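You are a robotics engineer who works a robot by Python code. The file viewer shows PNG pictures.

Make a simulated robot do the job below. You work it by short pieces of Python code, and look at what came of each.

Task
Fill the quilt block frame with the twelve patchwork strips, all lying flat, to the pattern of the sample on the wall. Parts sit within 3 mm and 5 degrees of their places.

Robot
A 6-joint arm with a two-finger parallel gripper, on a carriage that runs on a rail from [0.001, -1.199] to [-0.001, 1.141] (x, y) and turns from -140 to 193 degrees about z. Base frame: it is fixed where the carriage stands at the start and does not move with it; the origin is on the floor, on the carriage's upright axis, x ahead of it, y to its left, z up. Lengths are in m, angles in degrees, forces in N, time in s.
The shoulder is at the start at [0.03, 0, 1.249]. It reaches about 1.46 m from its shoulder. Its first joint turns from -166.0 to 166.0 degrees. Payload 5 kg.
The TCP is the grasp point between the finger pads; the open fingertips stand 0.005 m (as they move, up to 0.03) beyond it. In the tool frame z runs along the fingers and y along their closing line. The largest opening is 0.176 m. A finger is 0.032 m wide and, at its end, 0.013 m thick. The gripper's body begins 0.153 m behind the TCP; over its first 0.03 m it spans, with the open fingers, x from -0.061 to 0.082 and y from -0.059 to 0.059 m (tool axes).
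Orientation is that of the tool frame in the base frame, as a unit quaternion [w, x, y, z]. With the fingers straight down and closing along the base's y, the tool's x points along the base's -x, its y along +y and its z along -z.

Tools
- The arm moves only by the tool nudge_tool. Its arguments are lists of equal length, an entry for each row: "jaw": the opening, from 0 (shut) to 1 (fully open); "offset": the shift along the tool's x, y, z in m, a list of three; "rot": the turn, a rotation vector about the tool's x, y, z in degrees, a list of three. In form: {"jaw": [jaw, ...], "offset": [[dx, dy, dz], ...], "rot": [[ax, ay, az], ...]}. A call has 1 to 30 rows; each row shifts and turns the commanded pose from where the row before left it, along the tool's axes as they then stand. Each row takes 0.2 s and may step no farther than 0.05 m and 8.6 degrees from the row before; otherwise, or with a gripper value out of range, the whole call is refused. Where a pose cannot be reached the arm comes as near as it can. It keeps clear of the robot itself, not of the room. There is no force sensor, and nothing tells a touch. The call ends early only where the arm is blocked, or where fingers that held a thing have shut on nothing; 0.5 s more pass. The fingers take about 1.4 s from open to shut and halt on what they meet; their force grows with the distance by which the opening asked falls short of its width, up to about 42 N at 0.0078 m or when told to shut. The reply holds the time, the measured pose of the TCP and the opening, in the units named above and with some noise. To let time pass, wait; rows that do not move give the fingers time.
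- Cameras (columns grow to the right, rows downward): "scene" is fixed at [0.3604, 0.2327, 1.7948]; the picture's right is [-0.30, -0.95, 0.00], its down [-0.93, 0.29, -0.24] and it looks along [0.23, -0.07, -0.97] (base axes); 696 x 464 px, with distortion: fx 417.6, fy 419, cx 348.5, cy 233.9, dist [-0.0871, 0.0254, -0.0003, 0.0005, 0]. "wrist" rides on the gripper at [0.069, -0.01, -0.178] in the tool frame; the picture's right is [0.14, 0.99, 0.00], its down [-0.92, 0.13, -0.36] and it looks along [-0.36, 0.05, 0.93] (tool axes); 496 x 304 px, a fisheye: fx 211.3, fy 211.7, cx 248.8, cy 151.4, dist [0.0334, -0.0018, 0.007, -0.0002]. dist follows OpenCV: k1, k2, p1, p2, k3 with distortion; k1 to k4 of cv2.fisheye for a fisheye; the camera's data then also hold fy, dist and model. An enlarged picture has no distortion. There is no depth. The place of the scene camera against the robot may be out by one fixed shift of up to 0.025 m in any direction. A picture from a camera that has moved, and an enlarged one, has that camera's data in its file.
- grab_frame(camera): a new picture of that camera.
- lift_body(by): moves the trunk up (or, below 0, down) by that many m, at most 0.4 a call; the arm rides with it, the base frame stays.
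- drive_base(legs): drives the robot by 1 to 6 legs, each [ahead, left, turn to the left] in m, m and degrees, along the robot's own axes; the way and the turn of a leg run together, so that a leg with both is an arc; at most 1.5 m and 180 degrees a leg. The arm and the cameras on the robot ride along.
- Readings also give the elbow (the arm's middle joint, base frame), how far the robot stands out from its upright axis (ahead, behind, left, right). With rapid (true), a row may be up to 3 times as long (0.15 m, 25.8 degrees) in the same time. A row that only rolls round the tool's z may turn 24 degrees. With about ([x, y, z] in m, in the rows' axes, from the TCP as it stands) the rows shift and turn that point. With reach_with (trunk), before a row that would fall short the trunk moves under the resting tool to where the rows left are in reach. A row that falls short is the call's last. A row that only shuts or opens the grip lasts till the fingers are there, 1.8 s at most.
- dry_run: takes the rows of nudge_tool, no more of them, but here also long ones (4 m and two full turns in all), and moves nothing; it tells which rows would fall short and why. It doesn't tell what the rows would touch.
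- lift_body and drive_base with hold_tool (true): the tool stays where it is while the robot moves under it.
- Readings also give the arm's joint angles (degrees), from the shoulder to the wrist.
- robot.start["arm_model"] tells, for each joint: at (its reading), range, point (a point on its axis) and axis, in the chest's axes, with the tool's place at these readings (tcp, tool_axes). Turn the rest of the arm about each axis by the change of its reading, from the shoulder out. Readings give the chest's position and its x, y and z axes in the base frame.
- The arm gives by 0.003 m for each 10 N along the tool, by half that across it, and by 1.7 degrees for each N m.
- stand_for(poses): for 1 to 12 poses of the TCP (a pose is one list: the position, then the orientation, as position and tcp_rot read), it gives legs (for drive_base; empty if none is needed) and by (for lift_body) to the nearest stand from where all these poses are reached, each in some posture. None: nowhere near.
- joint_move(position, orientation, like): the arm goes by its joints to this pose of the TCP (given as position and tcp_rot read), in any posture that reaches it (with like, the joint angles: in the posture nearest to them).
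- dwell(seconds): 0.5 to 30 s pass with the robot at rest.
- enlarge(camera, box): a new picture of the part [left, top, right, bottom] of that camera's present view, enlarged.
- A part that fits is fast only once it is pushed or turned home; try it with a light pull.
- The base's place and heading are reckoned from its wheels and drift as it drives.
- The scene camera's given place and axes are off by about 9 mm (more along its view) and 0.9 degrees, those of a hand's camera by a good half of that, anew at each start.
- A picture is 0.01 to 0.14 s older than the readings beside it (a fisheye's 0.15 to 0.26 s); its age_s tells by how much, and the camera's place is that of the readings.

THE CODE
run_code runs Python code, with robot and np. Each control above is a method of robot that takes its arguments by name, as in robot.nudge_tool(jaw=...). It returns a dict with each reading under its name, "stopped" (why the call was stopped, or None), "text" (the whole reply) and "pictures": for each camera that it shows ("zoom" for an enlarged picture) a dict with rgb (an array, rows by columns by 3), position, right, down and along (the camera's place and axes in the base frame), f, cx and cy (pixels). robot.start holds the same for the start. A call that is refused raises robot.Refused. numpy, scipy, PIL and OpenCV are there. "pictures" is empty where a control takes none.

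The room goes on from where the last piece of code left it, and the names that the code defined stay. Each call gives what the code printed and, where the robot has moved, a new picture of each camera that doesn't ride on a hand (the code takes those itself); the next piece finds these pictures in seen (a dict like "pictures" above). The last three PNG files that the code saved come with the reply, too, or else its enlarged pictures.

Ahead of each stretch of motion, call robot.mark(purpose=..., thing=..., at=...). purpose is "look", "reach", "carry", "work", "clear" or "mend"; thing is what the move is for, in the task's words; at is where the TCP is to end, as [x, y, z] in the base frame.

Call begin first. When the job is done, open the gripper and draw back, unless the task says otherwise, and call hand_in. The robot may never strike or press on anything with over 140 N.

Request:
begin()

```text
The code runs in /workdir/runs/start0.
time: 0.0
position: [0.6391, -0.2392, 1.0571]
tcp_rot: [0.001, 0.0, 1.0, 0.0]
grip_width: 0.1762
joint angles: [21.6, 31.9, 0.0, 118.2, 0.0, 29.8, -21.6]
elbow: [0.3854, -0.139, 1.7751]
trunk travel left (down, up): [-0.216, 0.134]
robot x, y, heading: [-0.0001, 0.0016, 0.2]
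stands out: [0.708, 0.247, 1.372, 1.429]
chest position: [-0.0003, 0.0, 1.2489]
chest axes: [[1.0, 0.0, 0.0], [0.0, 1.0, 0.0], [0.0, 0.0, 1.0]]
at 0 s; pictures: scene
```

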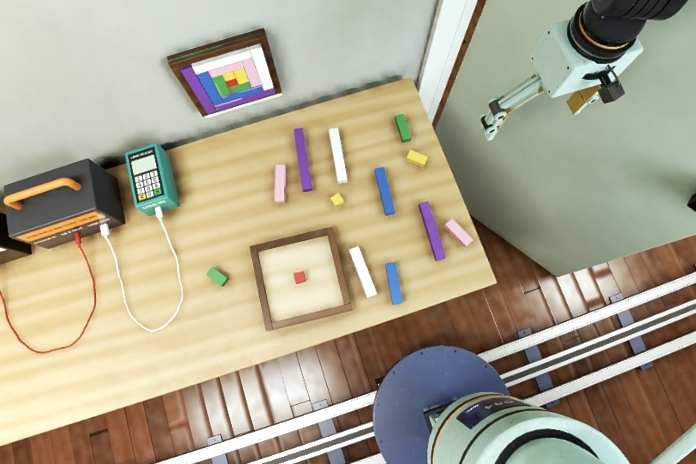

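```python
print(robot.start.keys())
for k,v in robot.start.items():
    if k not in('pictures',): print(k,v)
p=robot.start['pictures']['scene']
print({k:v for k,v in p.items() if k!='rgb'})
r1=robot.enlarge(camera='scene',box=[160,20,292,124])
r2=robot.enlarge(camera='scene',box=[190,200,420,350])
r3=robot.enlarge(camera='scene',box=[260,100,490,270])
for r in (r1,r2,r3):
    print(r['text']); print({k:(v if k!='rgb' else v.shape) for k,v in r['pictures']['zoom'].items()})
```

```text
dict_keys(['stopped', 'text', 'time', 'position', 'tcp_rot', 'grip_width', 'joint angles', 'elbow', 'trunk travel left (down, up)', 'robot x, y, heading', 'stands out', 'chest position', 'chest axes', 'pictures', 'arm_model'])
stopped None
text time: 0.0
position: [0.6391, -0.2392, 1.0571]
tcp_rot: [0.001, 0.0, 1.0, 0.0]
grip_width: 0.1762
joint angles: [21.6, 31.9, 0.0, 118.2, 0.0, 29.8, -21.6]
elbow: [0.3854, -0.139, 1.7751]
trunk travel left (down, up): [-0.216, 0.134]
robot x, y, heading: [-0.0001, 0.0016, 0.2]
stands out: [0.708, 0.247, 1.372, 1.429]
chest position: [-0.0003, 0.0, 1.2489]
chest axes: [[1.0, 0.0, 0.0], [0.0, 1.0, 0.0], [0.0, 0.0, 1.0]]
time 0.0
position [0.6391, -0.2392, 1.0571]
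tcp_rot [0.001, 0.0, 1.0, 0.0]
grip_width 0.1762
joint angles [21.6, 31.9, 0.0, 118.2, 0.0, 29.8, -21.6]
elbow [0.3854, -0.139, 1.7751]
trunk travel left (down, up) [-0.216, 0.134]
robot x, y, heading [-0.0001, 0.0016, 0.2]
stands out [0.708, 0.247, 1.372, 1.429]
chest position [-0.0003, 0.0, 1.2489]
chest axes [[1.0, 0.0, 0.0], [0.0, 1.0, 0.0], [0.0, 0.0, 1.0]]
arm_model {'at': [21.56, 31.93, 0.0, 118.25, 0.0, 29.83, -21.56], 'range': [[-164.0, 164.0], [-84.0, 118.0], [0.0, 0.0], [2.0, 147.0], [-164.0, 164.0], [-115.0, 115.0], [-172.0, 172.0]], 'point': [[0.03, 0.0, -0.178], [0.03, 0.0, 0.0], [0.1259, -0.0379, 0.1654], [0.385, -0.1403, 0.5275], [0.491, -0.1821, 0.4193], [0.6389, -0.2406, 0.1418], [0.6389, -0.2406, 0.0718]], 'axis': [[0.0, 0.0, -1.0], [0.3675, 0.93, 0.0], [0.0, 0.0, 0.0], [0.3675, 0.93, 0.0], [0.4626, -0.1828, -0.8675], [0.3674, 0.9301, 0.0], [0.0, 0.0, -1.0]], 'slides': [False, False, False, False, False, False, False], 'tcp': [0.6389, -0.2406, -0.1912], 'tool_axes': [[-1.0, 0.0, 0.0], [0.0, 1.0, 0.0], [0.0, 0.0, -1.0]]}
{'position': array([0.3604, 0.2327, 1.7948]), 'right': array([-0.2969, -0.9549,  0.    ]), 'down': array([-0.927 ,  0.2882, -0.2399]), 'along': array([ 0.2291, -0.0712, -0.9708]), 'f': 417.6, 'cx': 348.5, 'cy': 233.9, 'fy': 419.0, 'dist': array([-0.0871,  0.0254, -0.0003,  0.0005,  0.    ]), 'model': 'radial', 'age_s': 0.117}
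4.14 times; it has an f, cx and cy of its own
{'position': array([0.3604, 0.2327, 1.7948]), 'right': array([-0.2969, -0.9549,  0.    ]), 'down': array([-0.927 ,  0.2882, -0.2399]), 'along': array([ 0.2291, -0.0712, -0.9708]), 'f': 1728.0, 'cx': 870.9, 'cy': 916.1, 'age_s': 0.117, 'rgb': (460, 696, 3)}
2.98 times; it has an f, cx and cy of its own
{'position': array([0.3604, 0.2327, 1.7948]), 'right': array([-0.2969, -0.9549,  0.    ]), 'down': array([-0.927 ,  0.2882, -0.2399]), 'along': array([ 0.2291, -0.0712, -0.9708]), 'f': 1243.5, 'cx': 481.2, 'cy': 104.9, 'age_s': 0.117, 'rgb': (460, 696, 3)}
2.67 times; it has an f, cx and cy of its own
{'position': array([0.3604, 0.2327, 1.7948]), 'right': array([-0.2969, -0.9549,  0.    ]), 'down': array([-0.927 ,  0.2882, -0.2399]), 'along': array([ 0.2291, -0.0712, -0.9708]), 'f': 1114.9, 'cx': 275.4, 'cy': 362.6, 'age_s': 0.117, 'rgb': (460, 696, 3)}
at 0 s; pictures: 002_zoom.png, 003_zoom.png, 004_zoom.png
```

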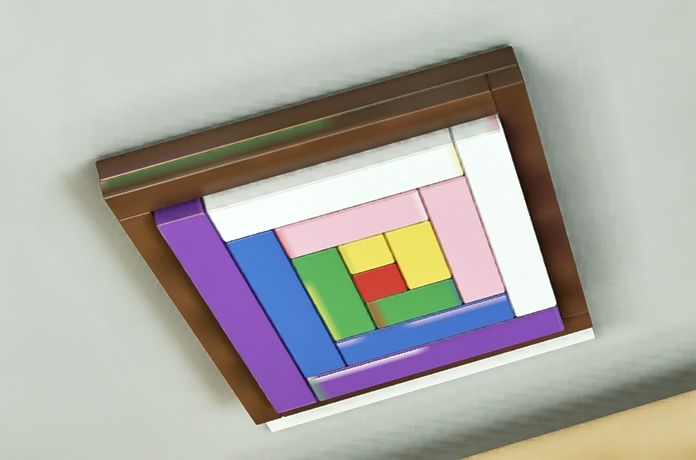

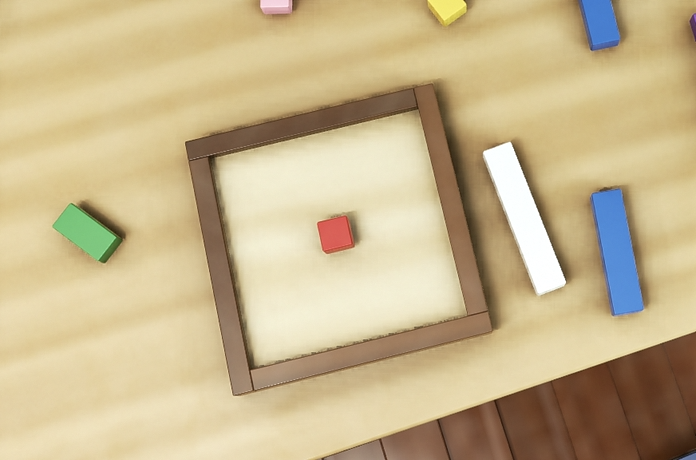

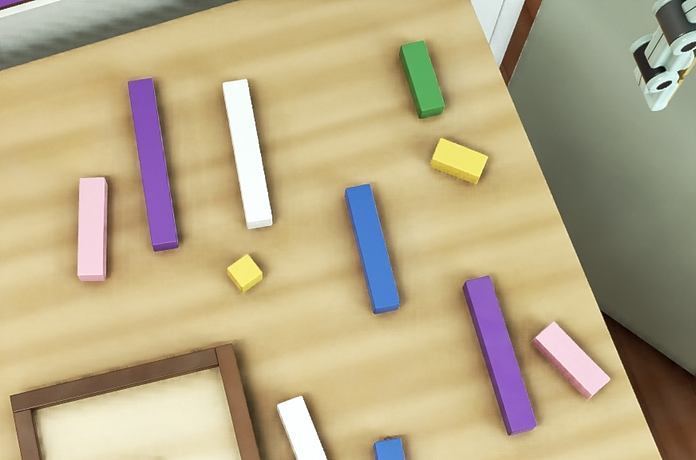

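```python
import cv2
from PIL import Image
w=robot.grab_frame(camera='wrist')
print(w['text']); print({k:(v if k!='rgb' else v.shape) for k,v in w['pictures']['wrist'].items()})
W0=w['pictures']['wrist']
Image.fromarray(W0['rgb']).resize((992,608),Image.LANCZOS).save('w0.png')
S0=robot.start['pictures']['scene']
Zs=robot.enlarge(camera='scene',box=[170,24,286,120])['pictures']['zoom']
Zf=robot.enlarge(camera='scene',box=[240,220,365,336])['pictures']['zoom']
Image.fromarray(Zs['rgb']).resize((1392,920),Image.LANCZOS).save('zs.png')
Image.fromarray(Zf['rgb']).resize((1392,920),Image.LANCZOS).save('zf.png')
print(Zf['f'],Zf['rgb'].shape,Zs['rgb'].shape)
```

```text
taken
{'position': array([ 0.5703, -0.2505,  1.2359]), 'right': array([-0.1376,  0.9905, -0.0011]), 'down': array([0.9235, 0.1287, 0.3614]), 'along': array([ 0.3581,  0.0488, -0.9324]), 'f': 211.3, 'cx': 248.8, 'cy': 151.4, 'fy': 211.7, 'dist': array([ 0.0334, -0.0018,  0.007 , -0.0002]), 'model': 'fisheye', 'age_s': 0.236, 'rgb': (304, 496, 3)}
1642.8 (460, 696, 3) (460, 696, 3)
at 0 s; pictures: w0.png, zs.png, zf.png
```

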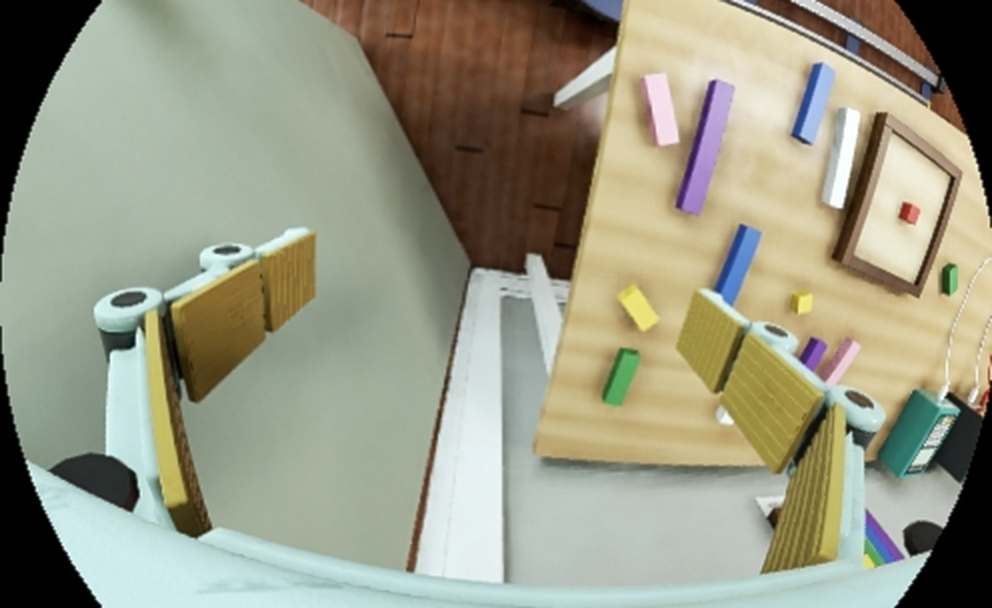

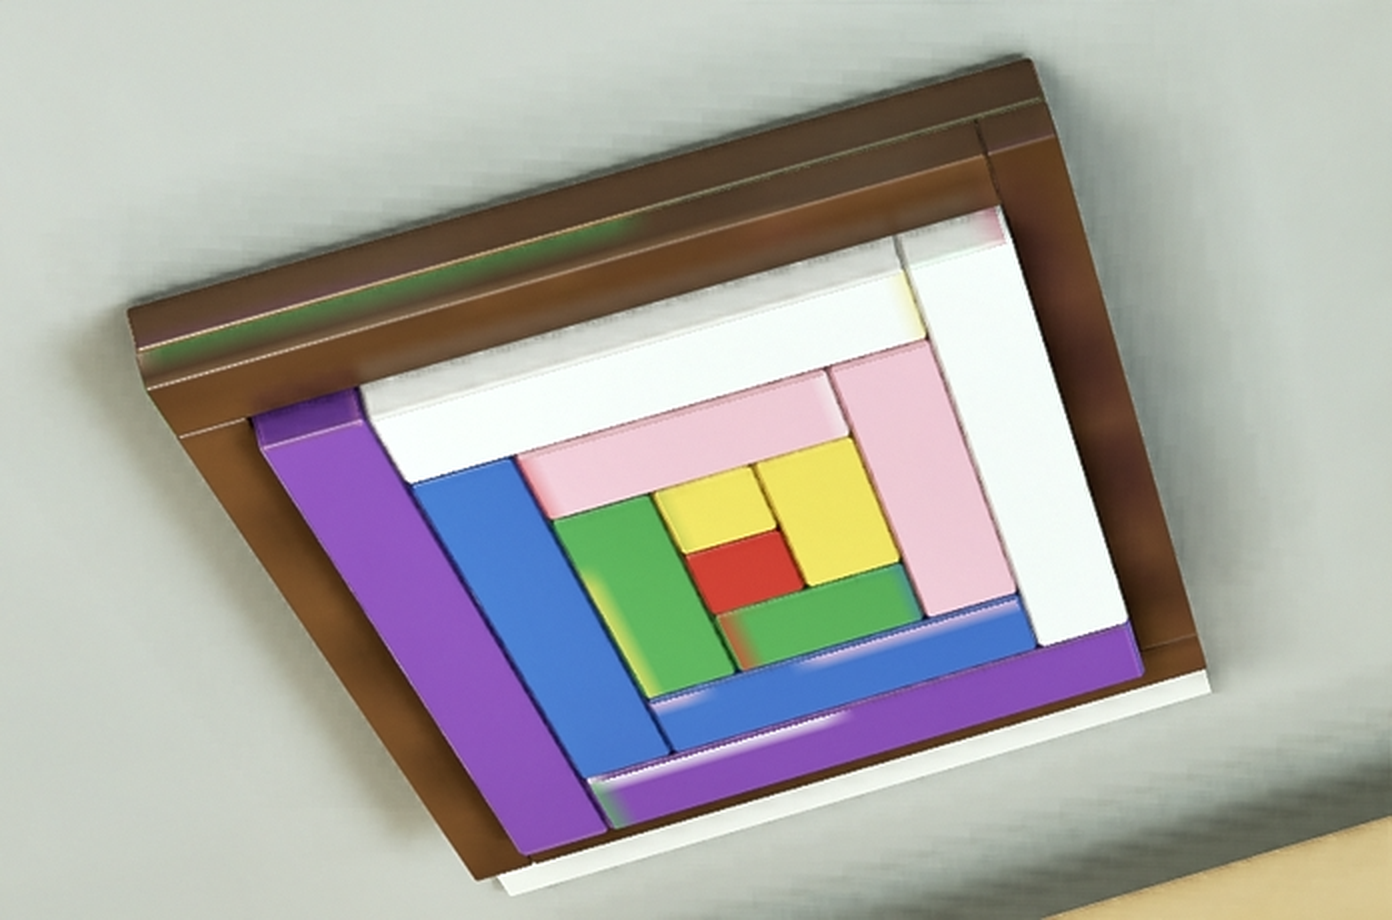

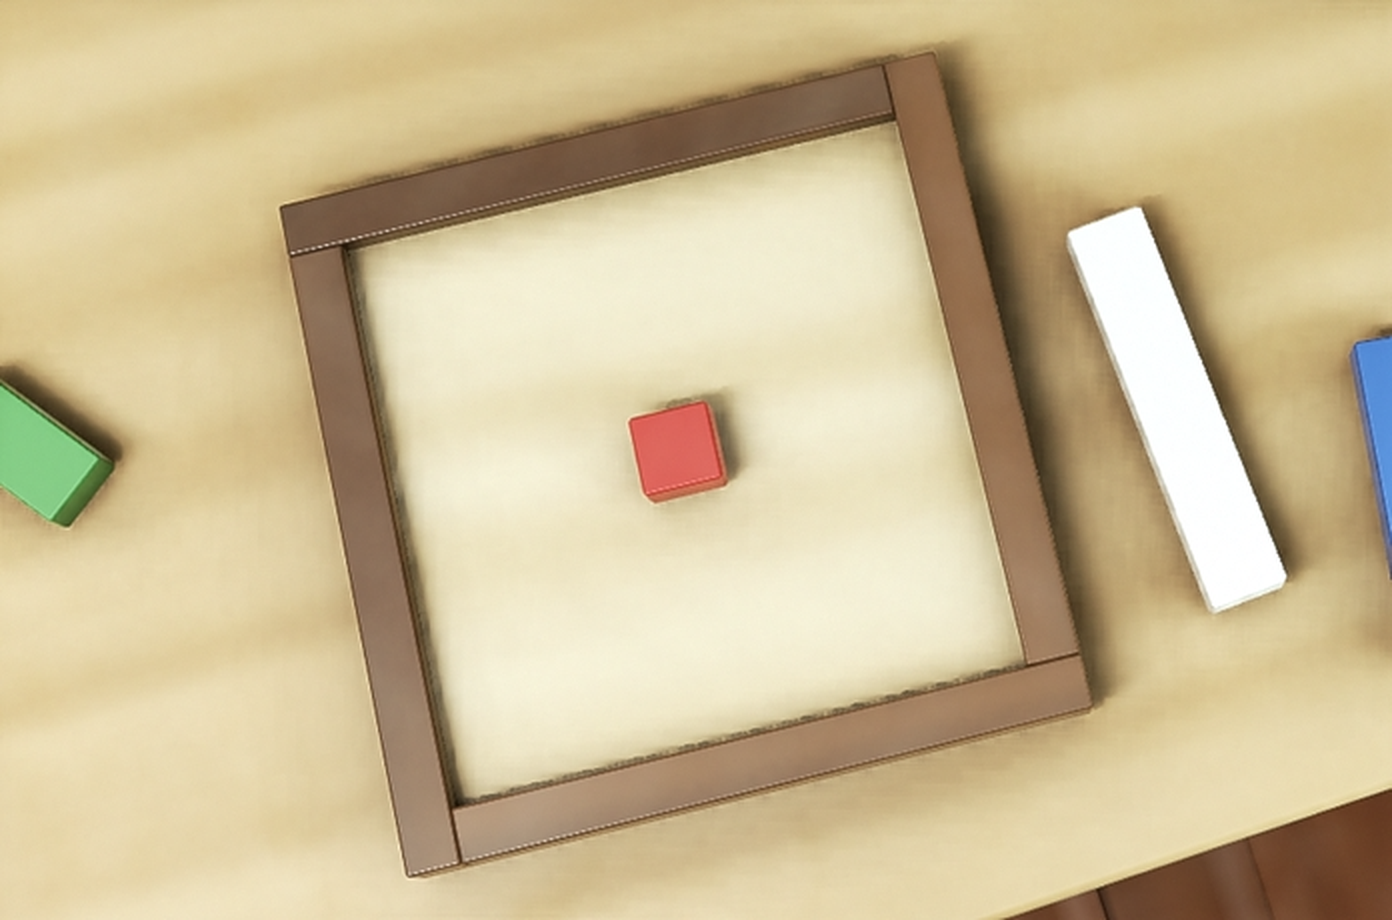

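```python
def Rcam(p): return np.stack([p['right'],p['down'],p['along']],1)
def ray(p,uv):
    uv=np.atleast_2d(np.array(uv,float))
    K=np.array([[p['f'],0,p['cx']],[0,p.get('fy',p['f']),p['cy']],[0,0,1]])
    m=p.get('model')
    if m=='fisheye': n=cv2.fisheye.undistortPoints(uv[:,None,:],K,np.array(p['dist'],float))[:,0]
    elif m=='radial': n=cv2.undistortPoints(uv[:,None,:],K,np.array(p['dist'],float))[:,0]
    else: n=(uv-K[:2,2])/[K[0,0],K[1,1]]
    d=np.c_[n,np.ones(len(n))]@Rcam(p).T
    return d/np.linalg.norm(d,axis=1,keepdims=True)
def onz(p,uv,z):
    d=ray(p,uv); o=np.array(p['position']); return o+d*((z-o[2])/d[:,2:3])
def tri(obs):
    A=np.zeros((3,3));b=np.zeros(3)
    for p,uv in obs:
        d=ray(p,uv)[0];M=np.eye(3)-np.outer(d,d);A+=M;b+=M@p['position']
    x=np.linalg.solve(A,b)
    return x,[np.linalg.norm(np.cross(x-p['position'],ray(p,uv)[0])) for p,uv in obs]
for n,a,b in [('red',(299,277),(455,105.5)),('y1',(337,199),(401.5,150.5)),('y2',(417.5,157),(319,153)),('pink3',(459,232),(329,54)),('g3',(403,127),(311,188))]:
    print(n,tri([(S0,a),(W0,b)]))
Wa=robot.enlarge(camera='wrist',box=[385,20,490,160])['pictures']['zoom']
Wb=robot.enlarge(camera='wrist',box=[300,25,420,115])['pictures']['zoom']
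Wc=robot.enlarge(camera='wrist',box=[290,110,440,215])['pictures']['zoom']
for q in (Wa,Wb,Wc): print({k:(v if k!='rgb' else v.shape) for k,v in q.items()})
```

```text
red (array([0.52284455, 0.30235617, 0.82495119]), [np.float64(0.00201588058590262), np.float64(0.00201588058590267)])
y1 (array([0.68174015, 0.16111322, 0.80992624]), [np.float64(0.0042587732105343855), np.float64(0.004258773210534247)])
y2 (array([ 0.72588811, -0.06865587,  0.8062543 ]), [np.float64(0.008200314470796938), np.float64(0.008200314470796733)])
pink3 (array([ 0.51001994, -0.09799841,  0.82027764]), [np.float64(0.00597716677294088), np.float64(0.0059771667729407365)])
g3 (array([ 0.82088286, -0.06179809,  0.79960777]), [np.float64(0.0074833279664133145), np.float64(0.00748332796641332)])
{'position': array([ 0.5703, -0.2505,  1.2359]), 'right': array([-0.1376,  0.9905, -0.0011]), 'down': array([0.9235, 0.1287, 0.3614]), 'along': array([ 0.3581,  0.0488, -0.9324]), 'f': 224.1, 'cx': 15.1, 'cy': 480.5, 'age_s': 0.236, 'rgb': (496, 496, 3)}
{'position': array([ 0.5703, -0.2505,  1.2359]), 'right': array([-0.1376,  0.9905, -0.0011]), 'down': array([0.9235, 0.1287, 0.3614]), 'along': array([ 0.3581,  0.0488, -0.9324]), 'f': 532.9, 'cx': -132.8, 'cy': 526.4, 'age_s': 0.236, 'rgb': (496, 496, 3)}
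{'position': array([ 0.5703, -0.2505,  1.2359]), 'right': array([-0.1376,  0.9905, -0.0011]), 'down': array([0.9235, 0.1287, 0.3614]), 'along': array([ 0.3581,  0.0488, -0.9324]), 'f': 467.9, 'cx': -92.6, 'cy': 212.3, 'age_s': 0.236, 'rgb': (496, 496, 3)}
at 0 s; pictures: 008_zoom.png, 009_zoom.png, 010_zoom.png
```

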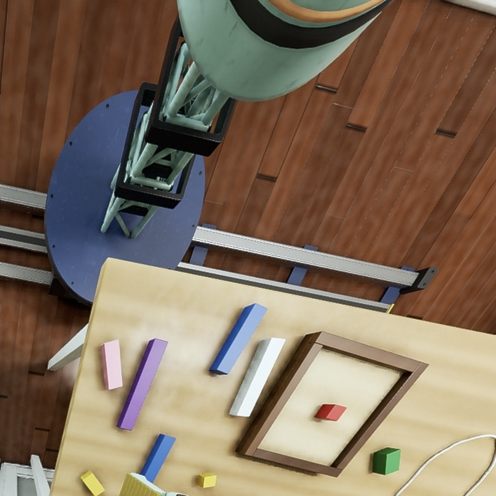

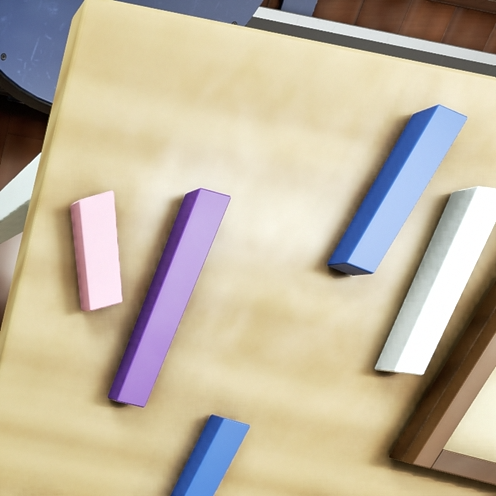

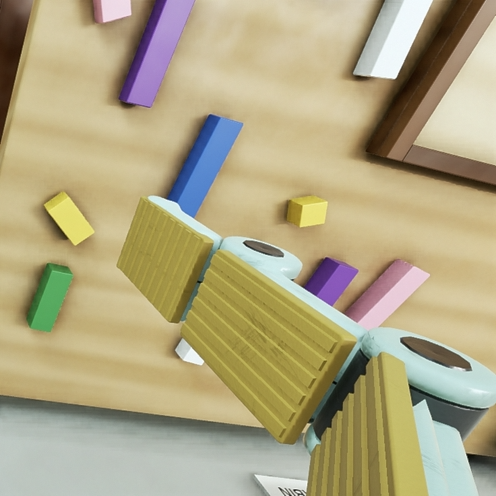

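```python
Wl=robot.enlarge(camera='wrist',box=[365,235,460,295])['pictures']['zoom']
cent={'y1':(337,199),'y2':(417,157),'g2':(217,276),'g3':(403,128),'p3':(459,232),'p4':(280,183),'b4':(394,283),'b5':(385,191),'w5':(362,271),'w6':(338,155),'v6':(431,231),'v7':(303,159),'red':(299,277)}
ZS={}
for k,(u,v) in cent.items():
    ZS[k]=robot.enlarge(camera='scene',box=[u-58,v-39,u+58,v+39])['pictures']['zoom']
for k,(u,v) in {'fa':(295,250),'fb':(305,305)}.items():
    ZS[k]=robot.enlarge(camera='scene',box=[u-58,v-39,u+58,v+39])['pictures']['zoom']
ks=list(ZS)
def mosaic(ims,nc):
    h=max(i.shape[0] for i in ims);w=max(i.shape[1] for i in ims)
    nr=(len(ims)+nc-1)//nc
    M=np.zeros((nr*h,nc*w,3),np.uint8)
    for j,i in enumerate(ims): M[(j//nc)*h:(j//nc)*h+i.shape[0],(j%nc)*w:(j%nc)*w+i.shape[1]]=i
    return M
Image.fromarray(Wl['rgb']).save('a.png')
Image.fromarray(mosaic([ZS[k]['rgb'][:,148:548] for k in ks[:6]],3)).save('b.png')
Image.fromarray(mosaic([ZS[k]['rgb'][:,148:548] for k in ks[6:12]],3)).save('c.png')
print([(k,ZS[k]['f']) for k in ks])
```

```text
[('y1', 2456.8), ('y2', 2418.9), ('g2', 2413.6), ('g3', 2403.0), ('p3', 2435.0), ('p4', 2437.7), ('b4', 2443.1), ('b5', 2448.5), ('w5', 2456.8), ('w6', 2437.7), ('v6', 2445.8), ('v7', 2429.6), ('red', 2445.8), ('fa', 2451.3), ('fb', 2429.6)]
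at 0 s; pictures: a.png, b.png, c.png
```

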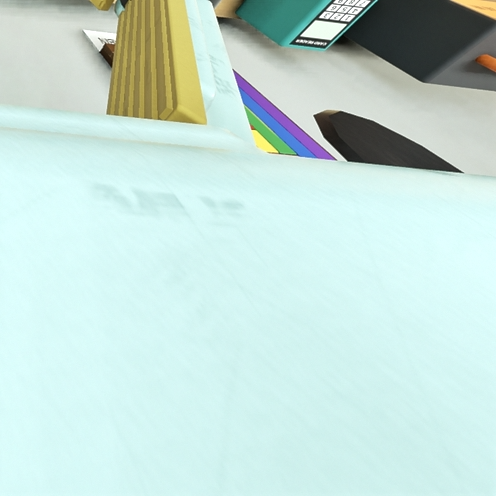

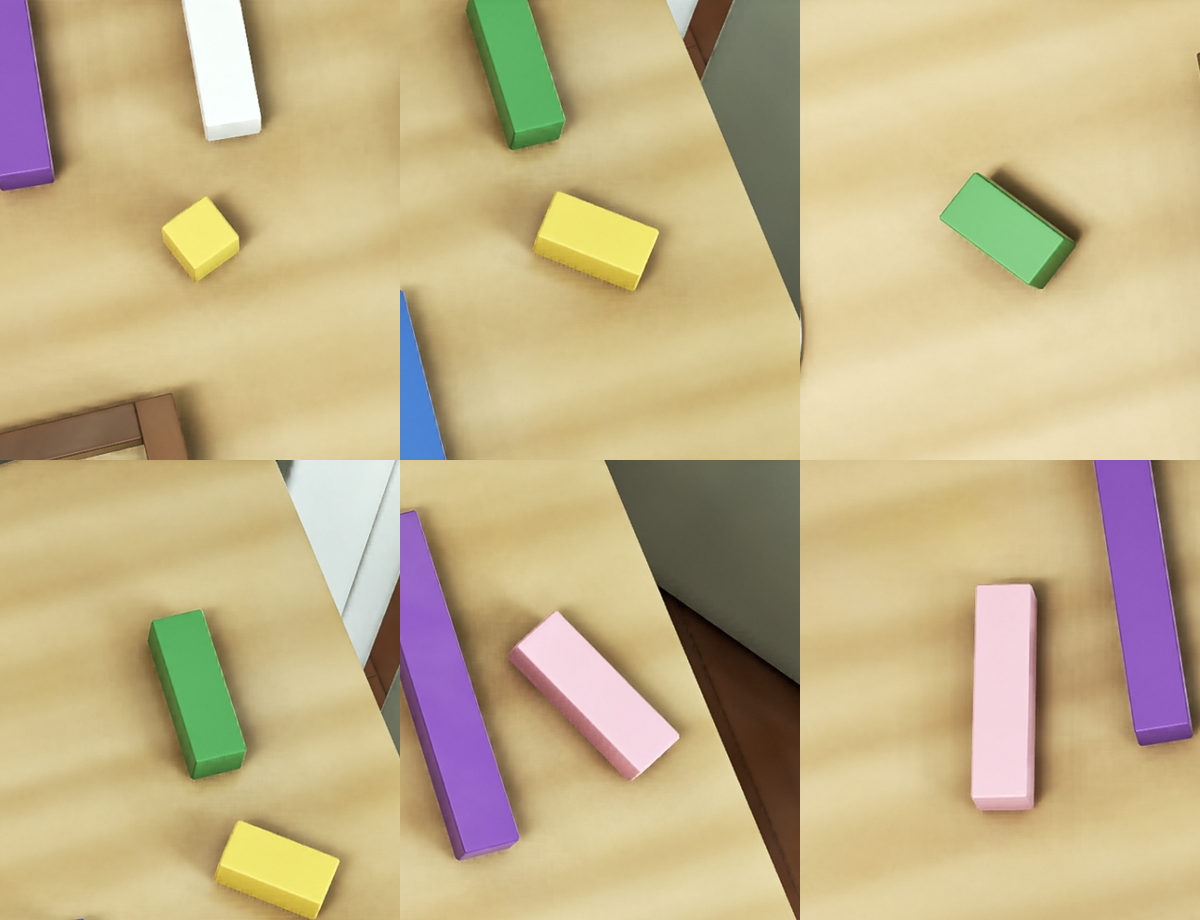

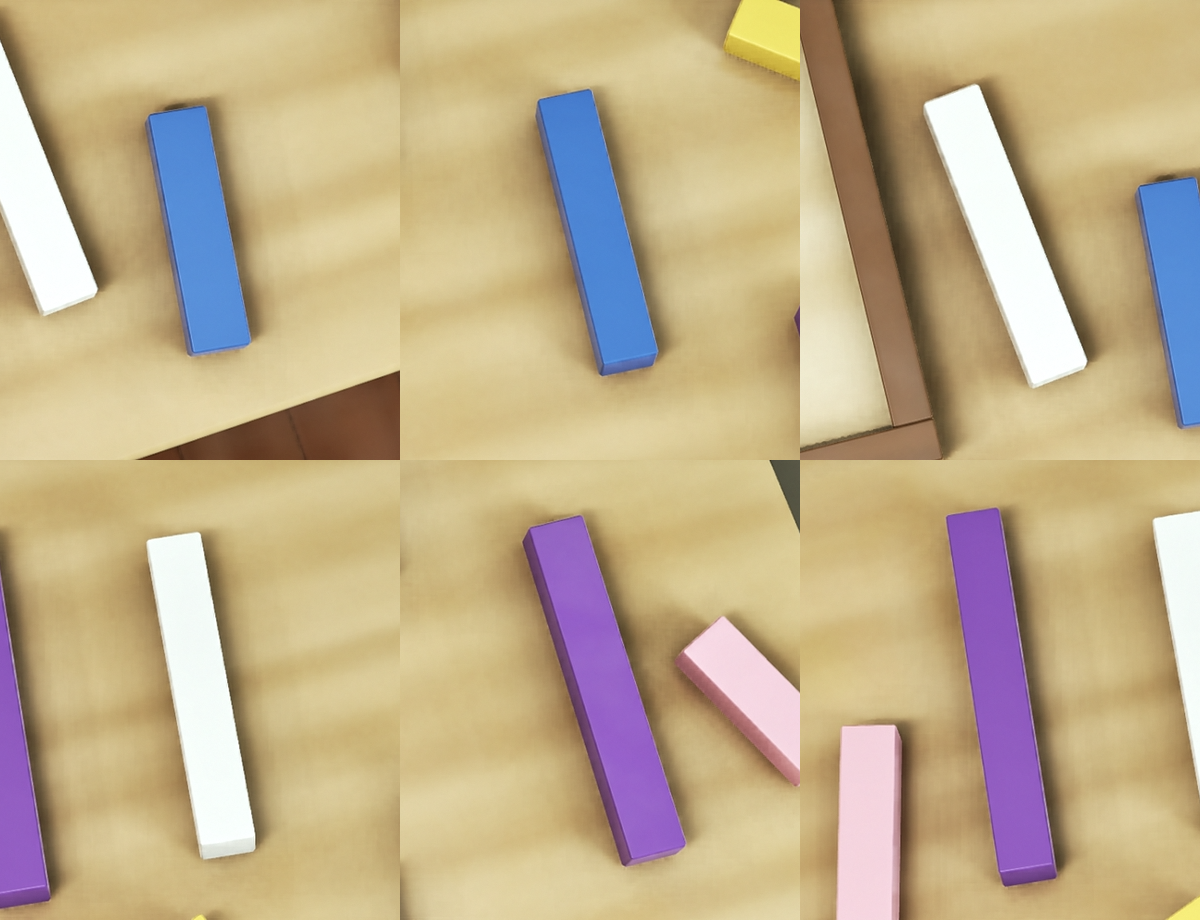

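```python
cl={'y1':(0,0,[(163,227),(206,197),(238,234),(195,264)]),
'y2':(1,0,[(557,192),(658,229),(640,276),(537,237)]),
'g2':(2,0,[(976,172),(1064,236),(1029,282),(940,217)]),
'g3':(0,1,[(152,621),(202,609),(246,750),(195,762)]),
'p3':(1,1,[(557,611),(679,735),(640,772),(517,648)]),
'p4':(2,1,[(977,586),(1031,584),(1028,795),(972,797)]),
'b4':(0,0,[(149,114),(206,106),(250,344),(192,352)]),
'b5':(1,0,[(538,100),(591,89),(657,352),(603,363)]),
'w5':(2,0,[(924,103),(978,84),(1087,363),(1032,383)]),
'w6':(0,1,[(148,540),(200,532),(255,836),(201,844)]),
'v6':(1,1,[(529,529),(583,515),(686,845),(630,859)]),
'v7':(2,1,[(946,516),(998,508),(1054,864),(999,872)])}
def rect(P):
    c=P.mean(0);a=(P[1]-P[0]+P[2]-P[3])/2;b=(P[3]-P[0]+P[2]-P[1])/2
    if np.linalg.norm(a)<np.linalg.norm(b):a,b=b,a
    th=(np.degrees(np.arctan2(a[1],a[0]))+90)%180-90
    return c,np.linalg.norm(a),np.linalg.norm(b),th
init={}
np.set_printoptions(precision=4,suppress=True,linewidth=160)
for k,(i,j,pts) in cl.items():
    uv=np.array(pts,float)-[400*i-148,460*j]
    c,L,Wd,th=rect(onz(ZS[k],uv,0.82));init[k]=(c,L,Wd,th)
    print(k,c,round(L*1000,1),round(Wd*1000,1),round(th,1),round(L*1000/int(k[1]),2))
for n,pts,z in [('outer',[(281,206),(934,51),(1090,708),(408,876)],0.81),('inner',[(343,243),(893,115),(1027,665),(453,808)],0.81),('red',[(628,418),(708,400),(725,477),(645,496)],0.825)]:
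    print(n,rect(onz(Zf,np.array(pts)/2,z)))
print(onz(S0,[(414,81),(496,283),(0,446),(176,147)],0.795))
```

```text
y1 [0.683 0.162 0.82 ] 22.2 21.1 -70.9 22.19
y2 [ 0.7291 -0.064   0.82  ] 47.2 23.4 50.5 23.58
g2 [0.5857 0.4901 0.82  ] 46.2 22.7 38.0 23.08
g3 [ 0.8202 -0.0584  0.82  ] 71.3 23.5 -3.3 23.78
p3 [ 0.5148 -0.096   0.82  ] 70.8 23.4 24.5 23.6
p4 [0.7664 0.2854 0.82  ] 95.2 23.3 -16.0 23.81
b4 [0.4461 0.0941 0.82  ] 96.3 23.3 -8.4 24.08
b5 [0.6707 0.0425 0.82  ] 119.8 23.1 -5.2 23.95
w5 [0.4938 0.1558 0.82  ] 120.3 23.2 3.4 24.07
w6 [0.7966 0.125  0.82  ] 144.1 23.2 -7.6 24.02
v6 [ 0.5393 -0.0355  0.82  ] 144.5 23.7 -3.2 24.08
v7 [0.8129 0.214  0.82  ] 168.4 23.3 -7.7 24.06
outer (array([0.5257, 0.3023, 0.81  ]), np.float64(0.20613280005686035), np.float64(0.2053054673693934), np.float64(-3.7393552557886665))
inner (array([0.5256, 0.3022, 0.81  ]), np.float64(0.1734479039916001), np.float64(0.17284380448391218), np.float64(-3.4383597322295145))
red (array([0.5245, 0.3015, 0.825 ]), np.float64(0.02419970009332689), np.float64(0.02377267960965638), np.float64(85.8869537396485))
[[ 0.955  -0.1407  0.795 ]
 [ 0.3735 -0.1457  0.795 ]
 [ 0.3529  1.0854  0.795 ]
 [ 0.9579  0.5259  0.795 ]]
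at 0 s; pictures: none, as the robot has not moved
```

```python
Zg=robot.enlarge(camera='scene',box=[470,10,660,150])['pictures']['zoom']
Wf1=robot.enlarge(camera='wrist',box=[70,100,180,210])['pictures']['zoom']
Wf2=robot.enlarge(camera='wrist',box=[325,135,435,245])['pictures']['zoom']
print(Wf1['f'],Wf2['f'])
Image.fromarray(Zg['rgb']).resize((1392,920),Image.LANCZOS).save('a.png')
Image.fromarray(Wf1['rgb']).resize((992,992),Image.LANCZOS).save('b.png')
Image.fromarray(Wf2['rgb']).resize((992,992),Image.LANCZOS).save('c.png')
# sample position: wall plane x~0.96
for uv in [(128,310),(1030,58),(148,388),(1057,135),(1205,668),(478,880),(265,447),(1006,240),(1143,675),(520,853)]:
    d=ray(Zs,np.array(uv)/2)[0];o=Zs['position']
    print(uv,[o+d*(x-o[0])/d[0] for x in (0.93,0.96,0.99)])
```

```text
633.3 561.4
(128, 310) [array([0.93  , 0.4045, 1.1515]), array([0.96  , 0.4135, 1.1176]), array([0.99  , 0.4226, 1.0837])]
(1030, 58) [array([0.93  , 0.2194, 1.1559]), array([0.96  , 0.2187, 1.1222]), array([0.99  , 0.218 , 1.0885])]
(148, 388) [array([0.93  , 0.41  , 1.1297]), array([0.96  , 0.4193, 1.0947]), array([0.99  , 0.4287, 1.0596])]
(1057, 135) [array([0.93  , 0.2183, 1.1337]), array([0.96  , 0.2175, 1.0989]), array([0.99  , 0.2168, 1.064 ])]
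(1205, 668) [array([0.93  , 0.2179, 0.9411]), array([0.96  , 0.2172, 0.8961]), array([0.99  , 0.2164, 0.8512])]
(478, 880) [array([0.93  , 0.4098, 0.9355]), array([0.96  , 0.4191, 0.8903]), array([0.99  , 0.4284, 0.845 ])]
(265, 447) [array([0.93  , 0.3959, 1.1047]), array([0.96  , 0.4045, 1.0684]), array([0.99  , 0.4131, 1.0321])]
(1006, 240) [array([0.93  , 0.2346, 1.1081]), array([0.96  , 0.2347, 1.0719]), array([0.99  , 0.2348, 1.0357])]
(1143, 675) [array([0.93  , 0.2336, 0.9452]), array([0.96  , 0.2337, 0.9005]), array([0.99  , 0.2337, 0.8557])]
(520, 853) [array([0.93  , 0.3967, 0.9419]), array([0.96  , 0.4053, 0.897 ]), array([0.99  , 0.414 , 0.8521])]
at 0 s; pictures: a.png, b.png, c.png
```

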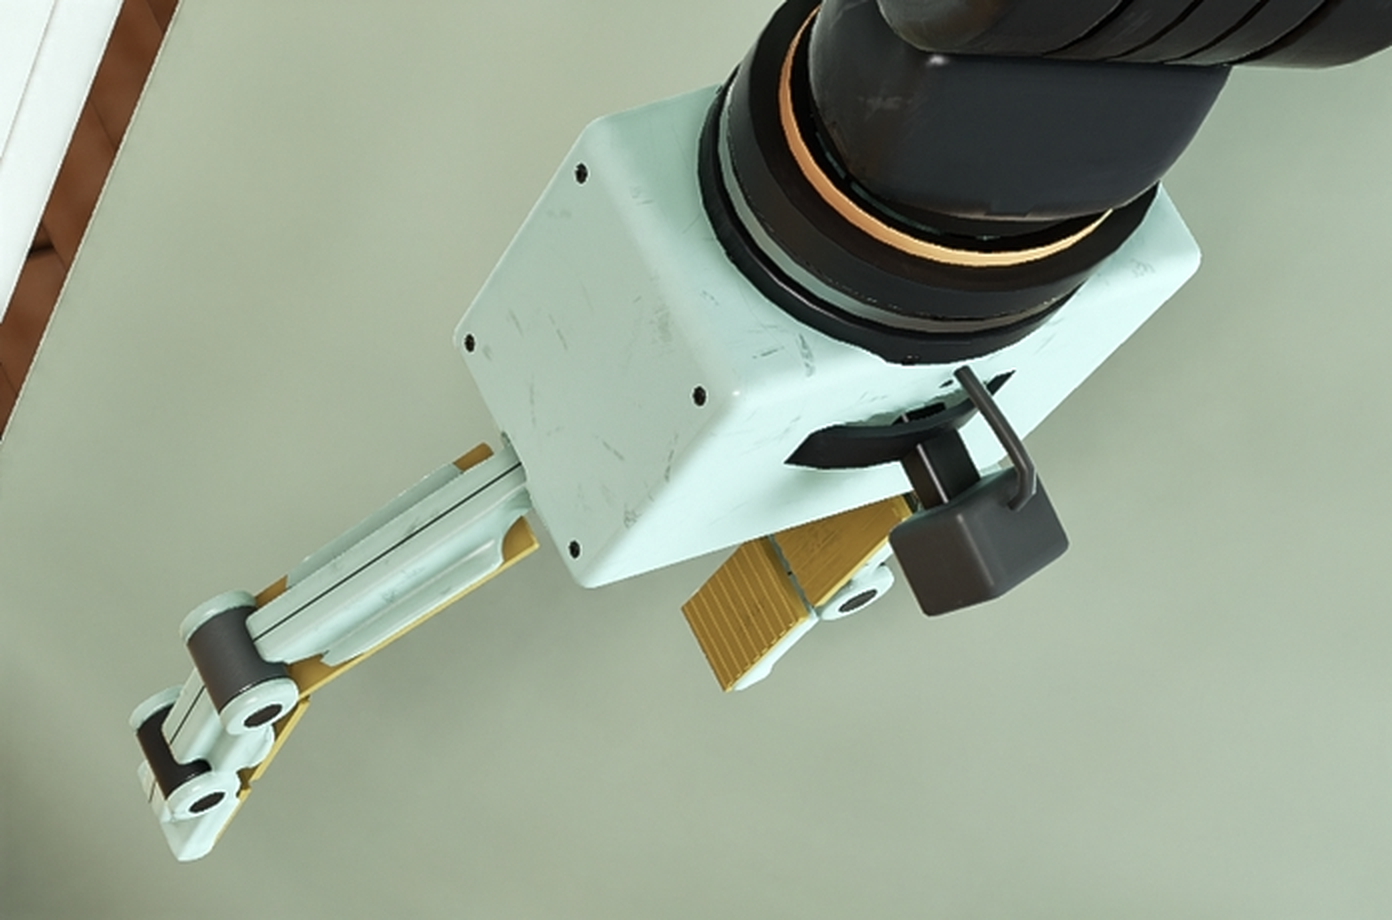

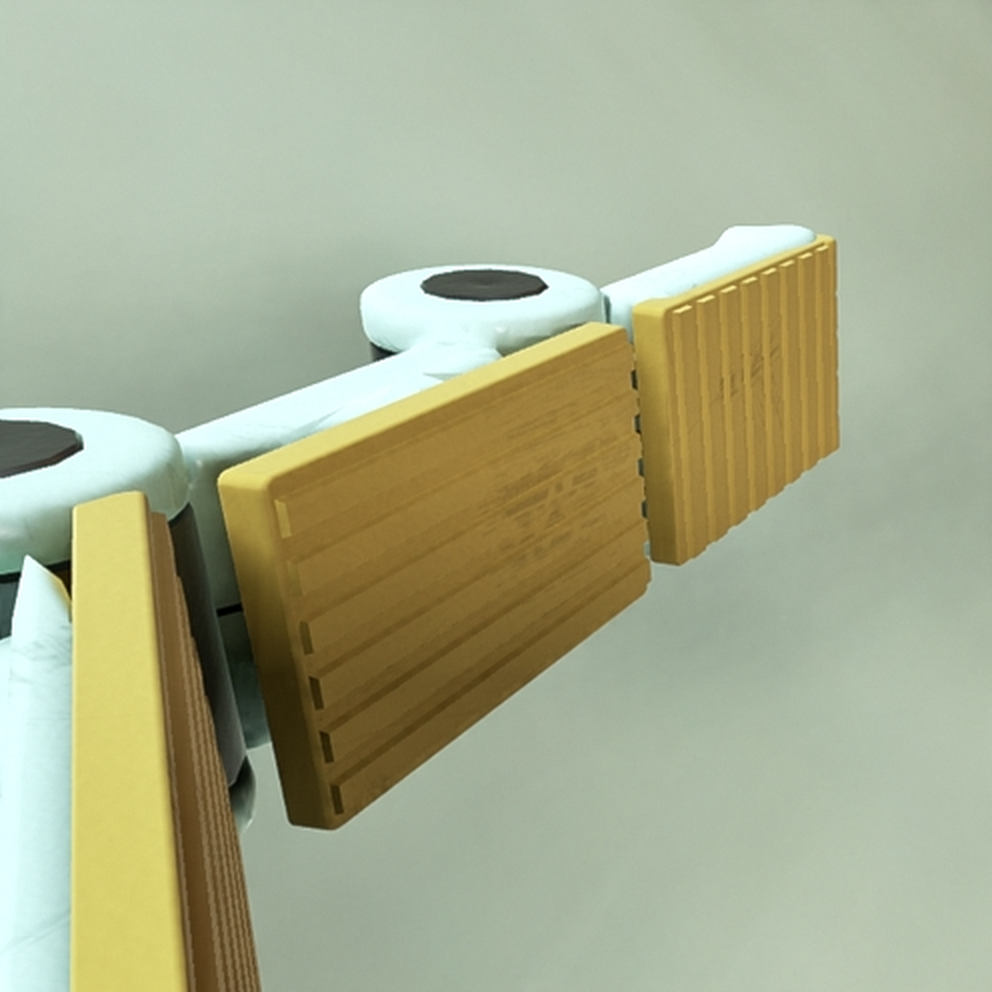

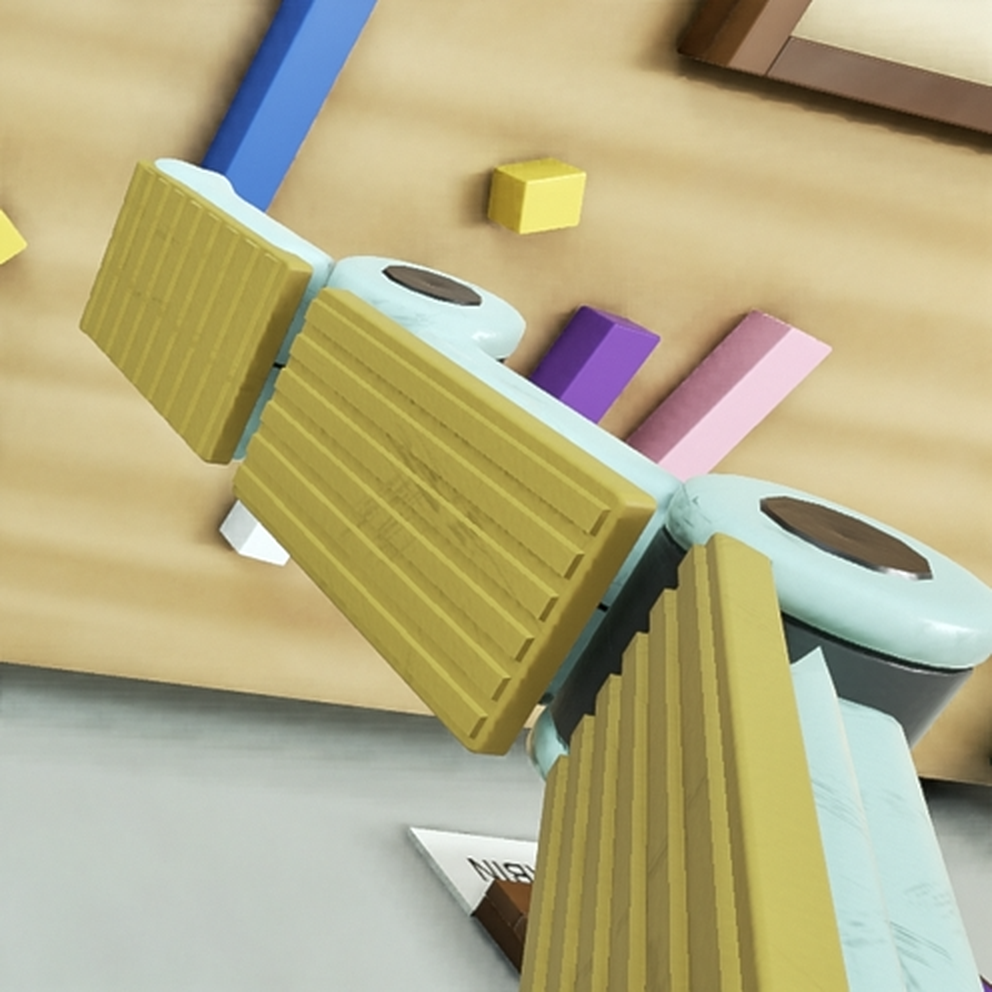

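```python
from scipy.spatial.transform import Rotation as Rot
from scipy.optimize import least_squares
from scipy.ndimage import map_coordinates, gaussian_filter
def q2R(q): return Rot.from_quat([q[1],q[2],q[3],q[0]]).as_matrix()
R0=np.diag([-1.,1,-1])
def Rz(a): return Rot.from_euler('z',a,degrees=True).as_matrix()
print(w.keys())
Rt=q2R(robot.start['tcp_rot']);pt=np.array(robot.start['position'])
CAMp=Rt.T@(W0['position']-pt);CAMR=Rt.T@Rcam(W0)
print(CAMp,CAMR)
for p,uvs,y in [(Wf1,[(837,238),(839,448),(668,307),(681,563),(268,480),(337,828)],-0.0881),(Wf2,[(138,161),(80,328),(300,270),(208,462),(627,505),(474,752)],0.0881)]:
    d=ray(p,np.array(uvs)/2-0.25)@Rt
    print(CAMp+d*((y-CAMp[1])/d[:,1:2]))
print([ (n) for n in dir(robot) if not n.startswith('_')])
```

```text
dict_keys(['stopped', 'text', 'taken', 'pictures'])
[ 0.0684 -0.0113 -0.1789] [[ 0.1376 -0.9242 -0.3562]
 [ 0.9905  0.1287  0.0488]
 [ 0.0008 -0.3596  0.9331]]
[[ 0.0232 -0.0881 -0.0003]
 [-0.0083 -0.0881 -0.0015]
 [ 0.0239 -0.0881 -0.0434]
 [-0.0067 -0.0881 -0.0447]
 [ 0.024  -0.0881 -0.095 ]
 [-0.0061 -0.0881 -0.0951]]
[[ 0.0211  0.0881 -0.0044]
 [-0.0103  0.0881 -0.0038]
 [ 0.0217  0.0881 -0.0484]
 [-0.0092  0.0881 -0.0459]
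 [ 0.0212  0.0881 -0.0966]
 [-0.0089  0.0881 -0.0956]]
['Refused', 'start']
at 0 s; pictures: none, as the robot has not moved
```

```python
class St: pass
C=St(); C.p=np.array([0.6390,-0.2404,1.0577]); C.psi=0.0; C.jaw=1.0; LOG=[]
def Rtool(psi): return Rz(psi)@R0
def rows_from(poses):
    p,psi=C.p,C.psi;J=[];O=[];Ro=[]
    for (q,a,j) in poses:
        O.append([float(x) for x in Rtool(psi).T@(np.array(q)-p)]);Ro.append([0.,0.,float(-(a-psi))]);J.append(float(np.clip(j,0,1)));p,psi=np.array(q),a
    return dict(jaw=J,offset=O,rot=Ro)
def psi_of(q):
    R=q2R(q)@R0.T; return np.degrees(np.arctan2(R[1,0],R[0,0]))
def run(poses):
    for i in range(0,len(poses),30):
        ch=poses[i:i+30]
        r=robot.nudge_tool(**rows_from(ch))
        C.p,C.psi,C.jaw=np.array(ch[-1][0]),ch[-1][1],ch[-1][2];C.r=r
        LOG.append((C.p.copy(),C.psi,C.jaw,{k:v for k,v in r.items() if k!='pictures'}))
        print('t',r['time'],'cmd',C.p,round(C.psi,2),round(C.jaw,3),'| err mm',(np.array(r['position'])-C.p)*1000,'psi',round(psi_of(r['tcp_rot']),2),'w',r['grip_width'],'stopped',r['stopped'])
        if r['stopped']: print(r['text']); raise RuntimeError('stopped')
    return r
def smooth(t): t=np.clip(t,0,1); return t*t*(3-2*t)
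def path(ctrl,psi,jaw=None,turn=(0,1),jw=(0,1),vmax=0.045,wmax=8.3,acc=0.014,vend=0.006):
    """Bezier through control points (first is the present pose), eased."""
    from scipy.special import comb
    P=np.array([C.p]+[np.array(c,float) for c in ctrl]);n=len(P)-1
    t=np.linspace(0,1,801)
    X=sum(comb(n,i)*((1-t)**(n-i)*t**i)[:,None]*P[i] for i in range(n+1))
    s=np.r_[0,np.cumsum(np.linalg.norm(np.diff(X,axis=0),axis=1))];u=s/max(s[-1],1e-9) if s[-1]>1e-6 else t
    ramp=np.clip((u-turn[0])/(turn[1]-turn[0]),0,1); ramp=0.7*ramp+0.3*smooth(ramp)
    A=C.psi+(psi-C.psi)*ramp
    jaw=C.jaw if jaw is None else jaw
    cost=np.r_[0,np.cumsum(np.maximum(np.diff(s),np.abs(np.diff(A))/wmax*vmax))]
    v=np.minimum(vmax,np.minimum(np.sqrt(vend**2+2*acc*cost),np.sqrt(vend**2+2*acc*(cost[-1]-cost))))
    T=np.r_[0,np.cumsum(np.diff(cost)/((v[1:]+v[:-1])/2))];N=max(1,int(np.ceil(T[-1])))
    out=[]
    for k in range(1,N+1):
        tt=T[-1]*k/N
        j=C.jaw+(jaw-C.jaw)*np.clip((k/N-jw[0])/(jw[1]-jw[0]),0,1)
        out.append((np.array([np.interp(tt,T,X[:,i]) for i in range(3)]),float(np.interp(tt,T,A)),j))
    out[-1]=(P[-1],psi,jaw)
    return out
def proj(p,X):
    X=np.atleast_2d(X);c=(X-p['position'])@Rcam(p)
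    K=np.array([[p['f'],0,p['cx']],[0,p.get('fy',p['f']),p['cy']],[0,0,1]]);m=p.get('model')
    if m=='fisheye': return cv2.fisheye.distortPoints((c[:,:2]/c[:,2:])[:,None,:].copy(),K,np.array(p['dist'],float))[:,0]
    if m=='radial': return cv2.projectPoints(c,np.zeros(3),np.zeros(3),K,np.array(p['dist'],float))[0][:,0]
    return c[:,:2]/c[:,2:]*[K[0,0],K[1,1]]+K[:2,2]
def zoom(base,X,cam='wrist',m=6,minsz=70):
    uv=proj(base,X);h,w=base['rgb'].shape[:2]
    lo=uv.min(0)-m;hi=uv.max(0)+m;c=(lo+hi)/2;sz=np.maximum(hi-lo,minsz)
    lo=np.clip(c-sz/2,0,[w,h]);hi=np.clip(c+sz/2,0,[w,h])
    if (hi-lo).min()<12: return None
    try: return robot.enlarge(camera=cam,box=[int(lo[0]),int(lo[1]),int(np.ceil(hi[0])),int(np.ceil(hi[1]))])['pictures']['zoom']
    except robot.Refused as e: print('refused',e); return None
SG=np.array([[a,b,c] for a in(-1,1) for b in(-1,1) for c in(-1,1)],float)
def corners0(k):
    c,L,Wd,th=init[k]; return (SG*[L/2,0.012,0.012])@Rz(th).T+[c[0],c[1],0.808]
ST0={k:zoom(W0,corners0(k),m=8,minsz=30) for k in ['y1','y2','g3','p3','v6','b4','w5','g2']}
ST0['fr']=zoom(W0,(SG*[.1,.1,.01])@Rz(-3.6).T+[0.525,0.302,0.805],m=3,minsz=30)
print({k:v['f'] for k,v in ST0.items()})
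tgt=np.array([0.686,0.163,0.95])
ps=path([[0.66,0.0,1.06],tgt+[0,0,0.07],tgt],19,0.3,jw=(0,0.8))
print(len(ps),robot.dry_run(**rows_from(ps))['text'])
robot.mark(purpose='reach',thing='small yellow strip',at=[0.686,0.163,0.835])
r=run(ps);print(r['text'],r['pictures'].keys())
W1=robot.grab_frame(camera='wrist')['pictures']['wrist']
print(W1['position'],Rtool(C.psi).T@(W1['position']-C.p),Rtool(C.psi).T@Rcam(W1))
Image.fromarray(W1['rgb']).resize((992,608),Image.LANCZOS).save('a.png')
```

```text
{'y1': 1850.3, 'y2': 1850.3, 'g3': 1850.3, 'p3': 1450.0, 'v6': 921.2, 'b4': 971.6, 'w5': 945.7, 'g2': 990.9, 'fr': 231.6}
13 every row is in reach
t 3.1 cmd [0.686 0.163 0.95 ] 19 0.3 | err mm [-0.6 -1.  -0.9] psi 18.89 w 0.0523 stopped None
time: 3.1
position: [0.6854, 0.162, 0.9491]
tcp_rot: [-0.002, -0.164, 0.986, -0.001]
grip_width: 0.0523
joint angles: [-14.0, 41.6, 0.0, 117.1, -0.1, 21.5, -4.9]
elbow: [0.4821, 0.1132, 1.7016]
joints allow a turn about the tool's z of: [170.0, -160.0]
trunk travel left (down, up): [-0.216, 0.134]
robot x, y, heading: [-0.0001, 0.0016, 0.2]
stands out: [0.751, 0.247, 1.372, 1.429]
chest position: [-0.0004, -0.0001, 1.2489]
chest axes: [[1.0, -0.0001, 0.0001], [0.0001, 1.0, 0.0], [-0.0001, 0.0, 1.0]] dict_keys([])
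[0.6243 0.1325 1.1279] [ 0.0683 -0.0088 -0.1779] [[ 0.1362 -0.9247 -0.3555]
 [ 0.9907  0.1272  0.0486]
 [ 0.0003 -0.3587  0.9334]]
at 3 s; pictures: scene, a.png
```

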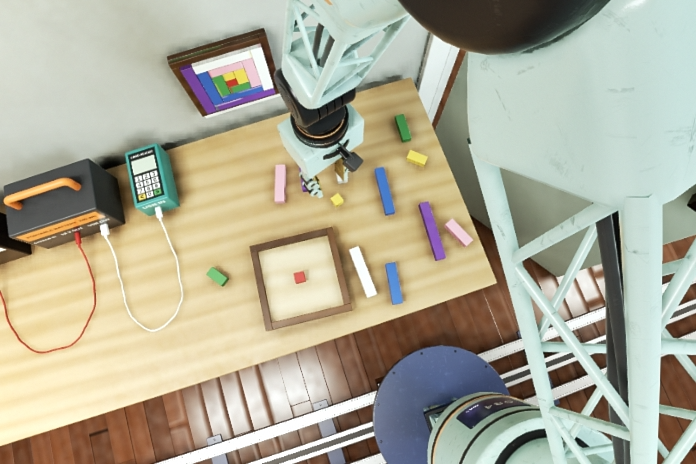

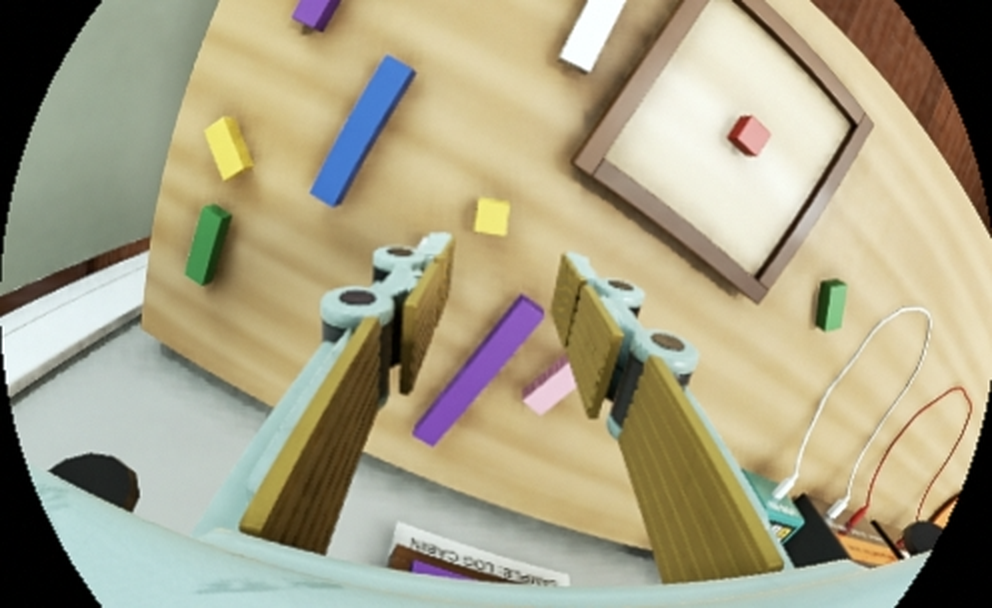

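```python
for i in range(3):
    q=robot.grab_frame(camera='wrist')['pictures']['wrist'];print(q['position'],q['right'],q['along'],q['age_s'])
W1=q
ST1={k:zoom(W1,corners0(k),m=10,minsz=50) for k in ['y1','y2','g3','b5','v7','g2']}
def fpt(a,b,z=0.805): return Rz(-3.6)@np.array([a,b,0])+[0.525,0.302,z]
ST1['red']=zoom(W1,[fpt(0,0)],minsz=50)
ST1['f1']=zoom(W1,[fpt(.08,-.08)],minsz=70)
ST1['f2']=zoom(W1,[fpt(.08,.08)],minsz=60)
ST1['f3']=zoom(W1,[fpt(-.08,.08)],minsz=50)
G1=robot.enlarge(camera='wrist',box=[195,110,315,215])['pictures']['zoom']
Image.fromarray(mosaic([v['rgb'] for v in ST1.values()],4)).save('a.png')
Image.fromarray(mosaic([v['rgb'] for v in ST0.values()],3)).save('b.png')
Image.fromarray(G1['rgb']).resize((992,992),Image.LANCZOS).save('c.png')
```

```text
[0.6243 0.1325 1.1279] [-0.4513  0.8924 -0.0003] [ 0.3203  0.1617 -0.9334] 0.23
[0.6243 0.1325 1.1279] [-0.4513  0.8924 -0.0003] [ 0.3203  0.1617 -0.9334] 0.23
[0.6243 0.1325 1.1279] [-0.4513  0.8924 -0.0003] [ 0.3203  0.1617 -0.9334] 0.23
at 3 s; pictures: a.png, b.png, c.png
```

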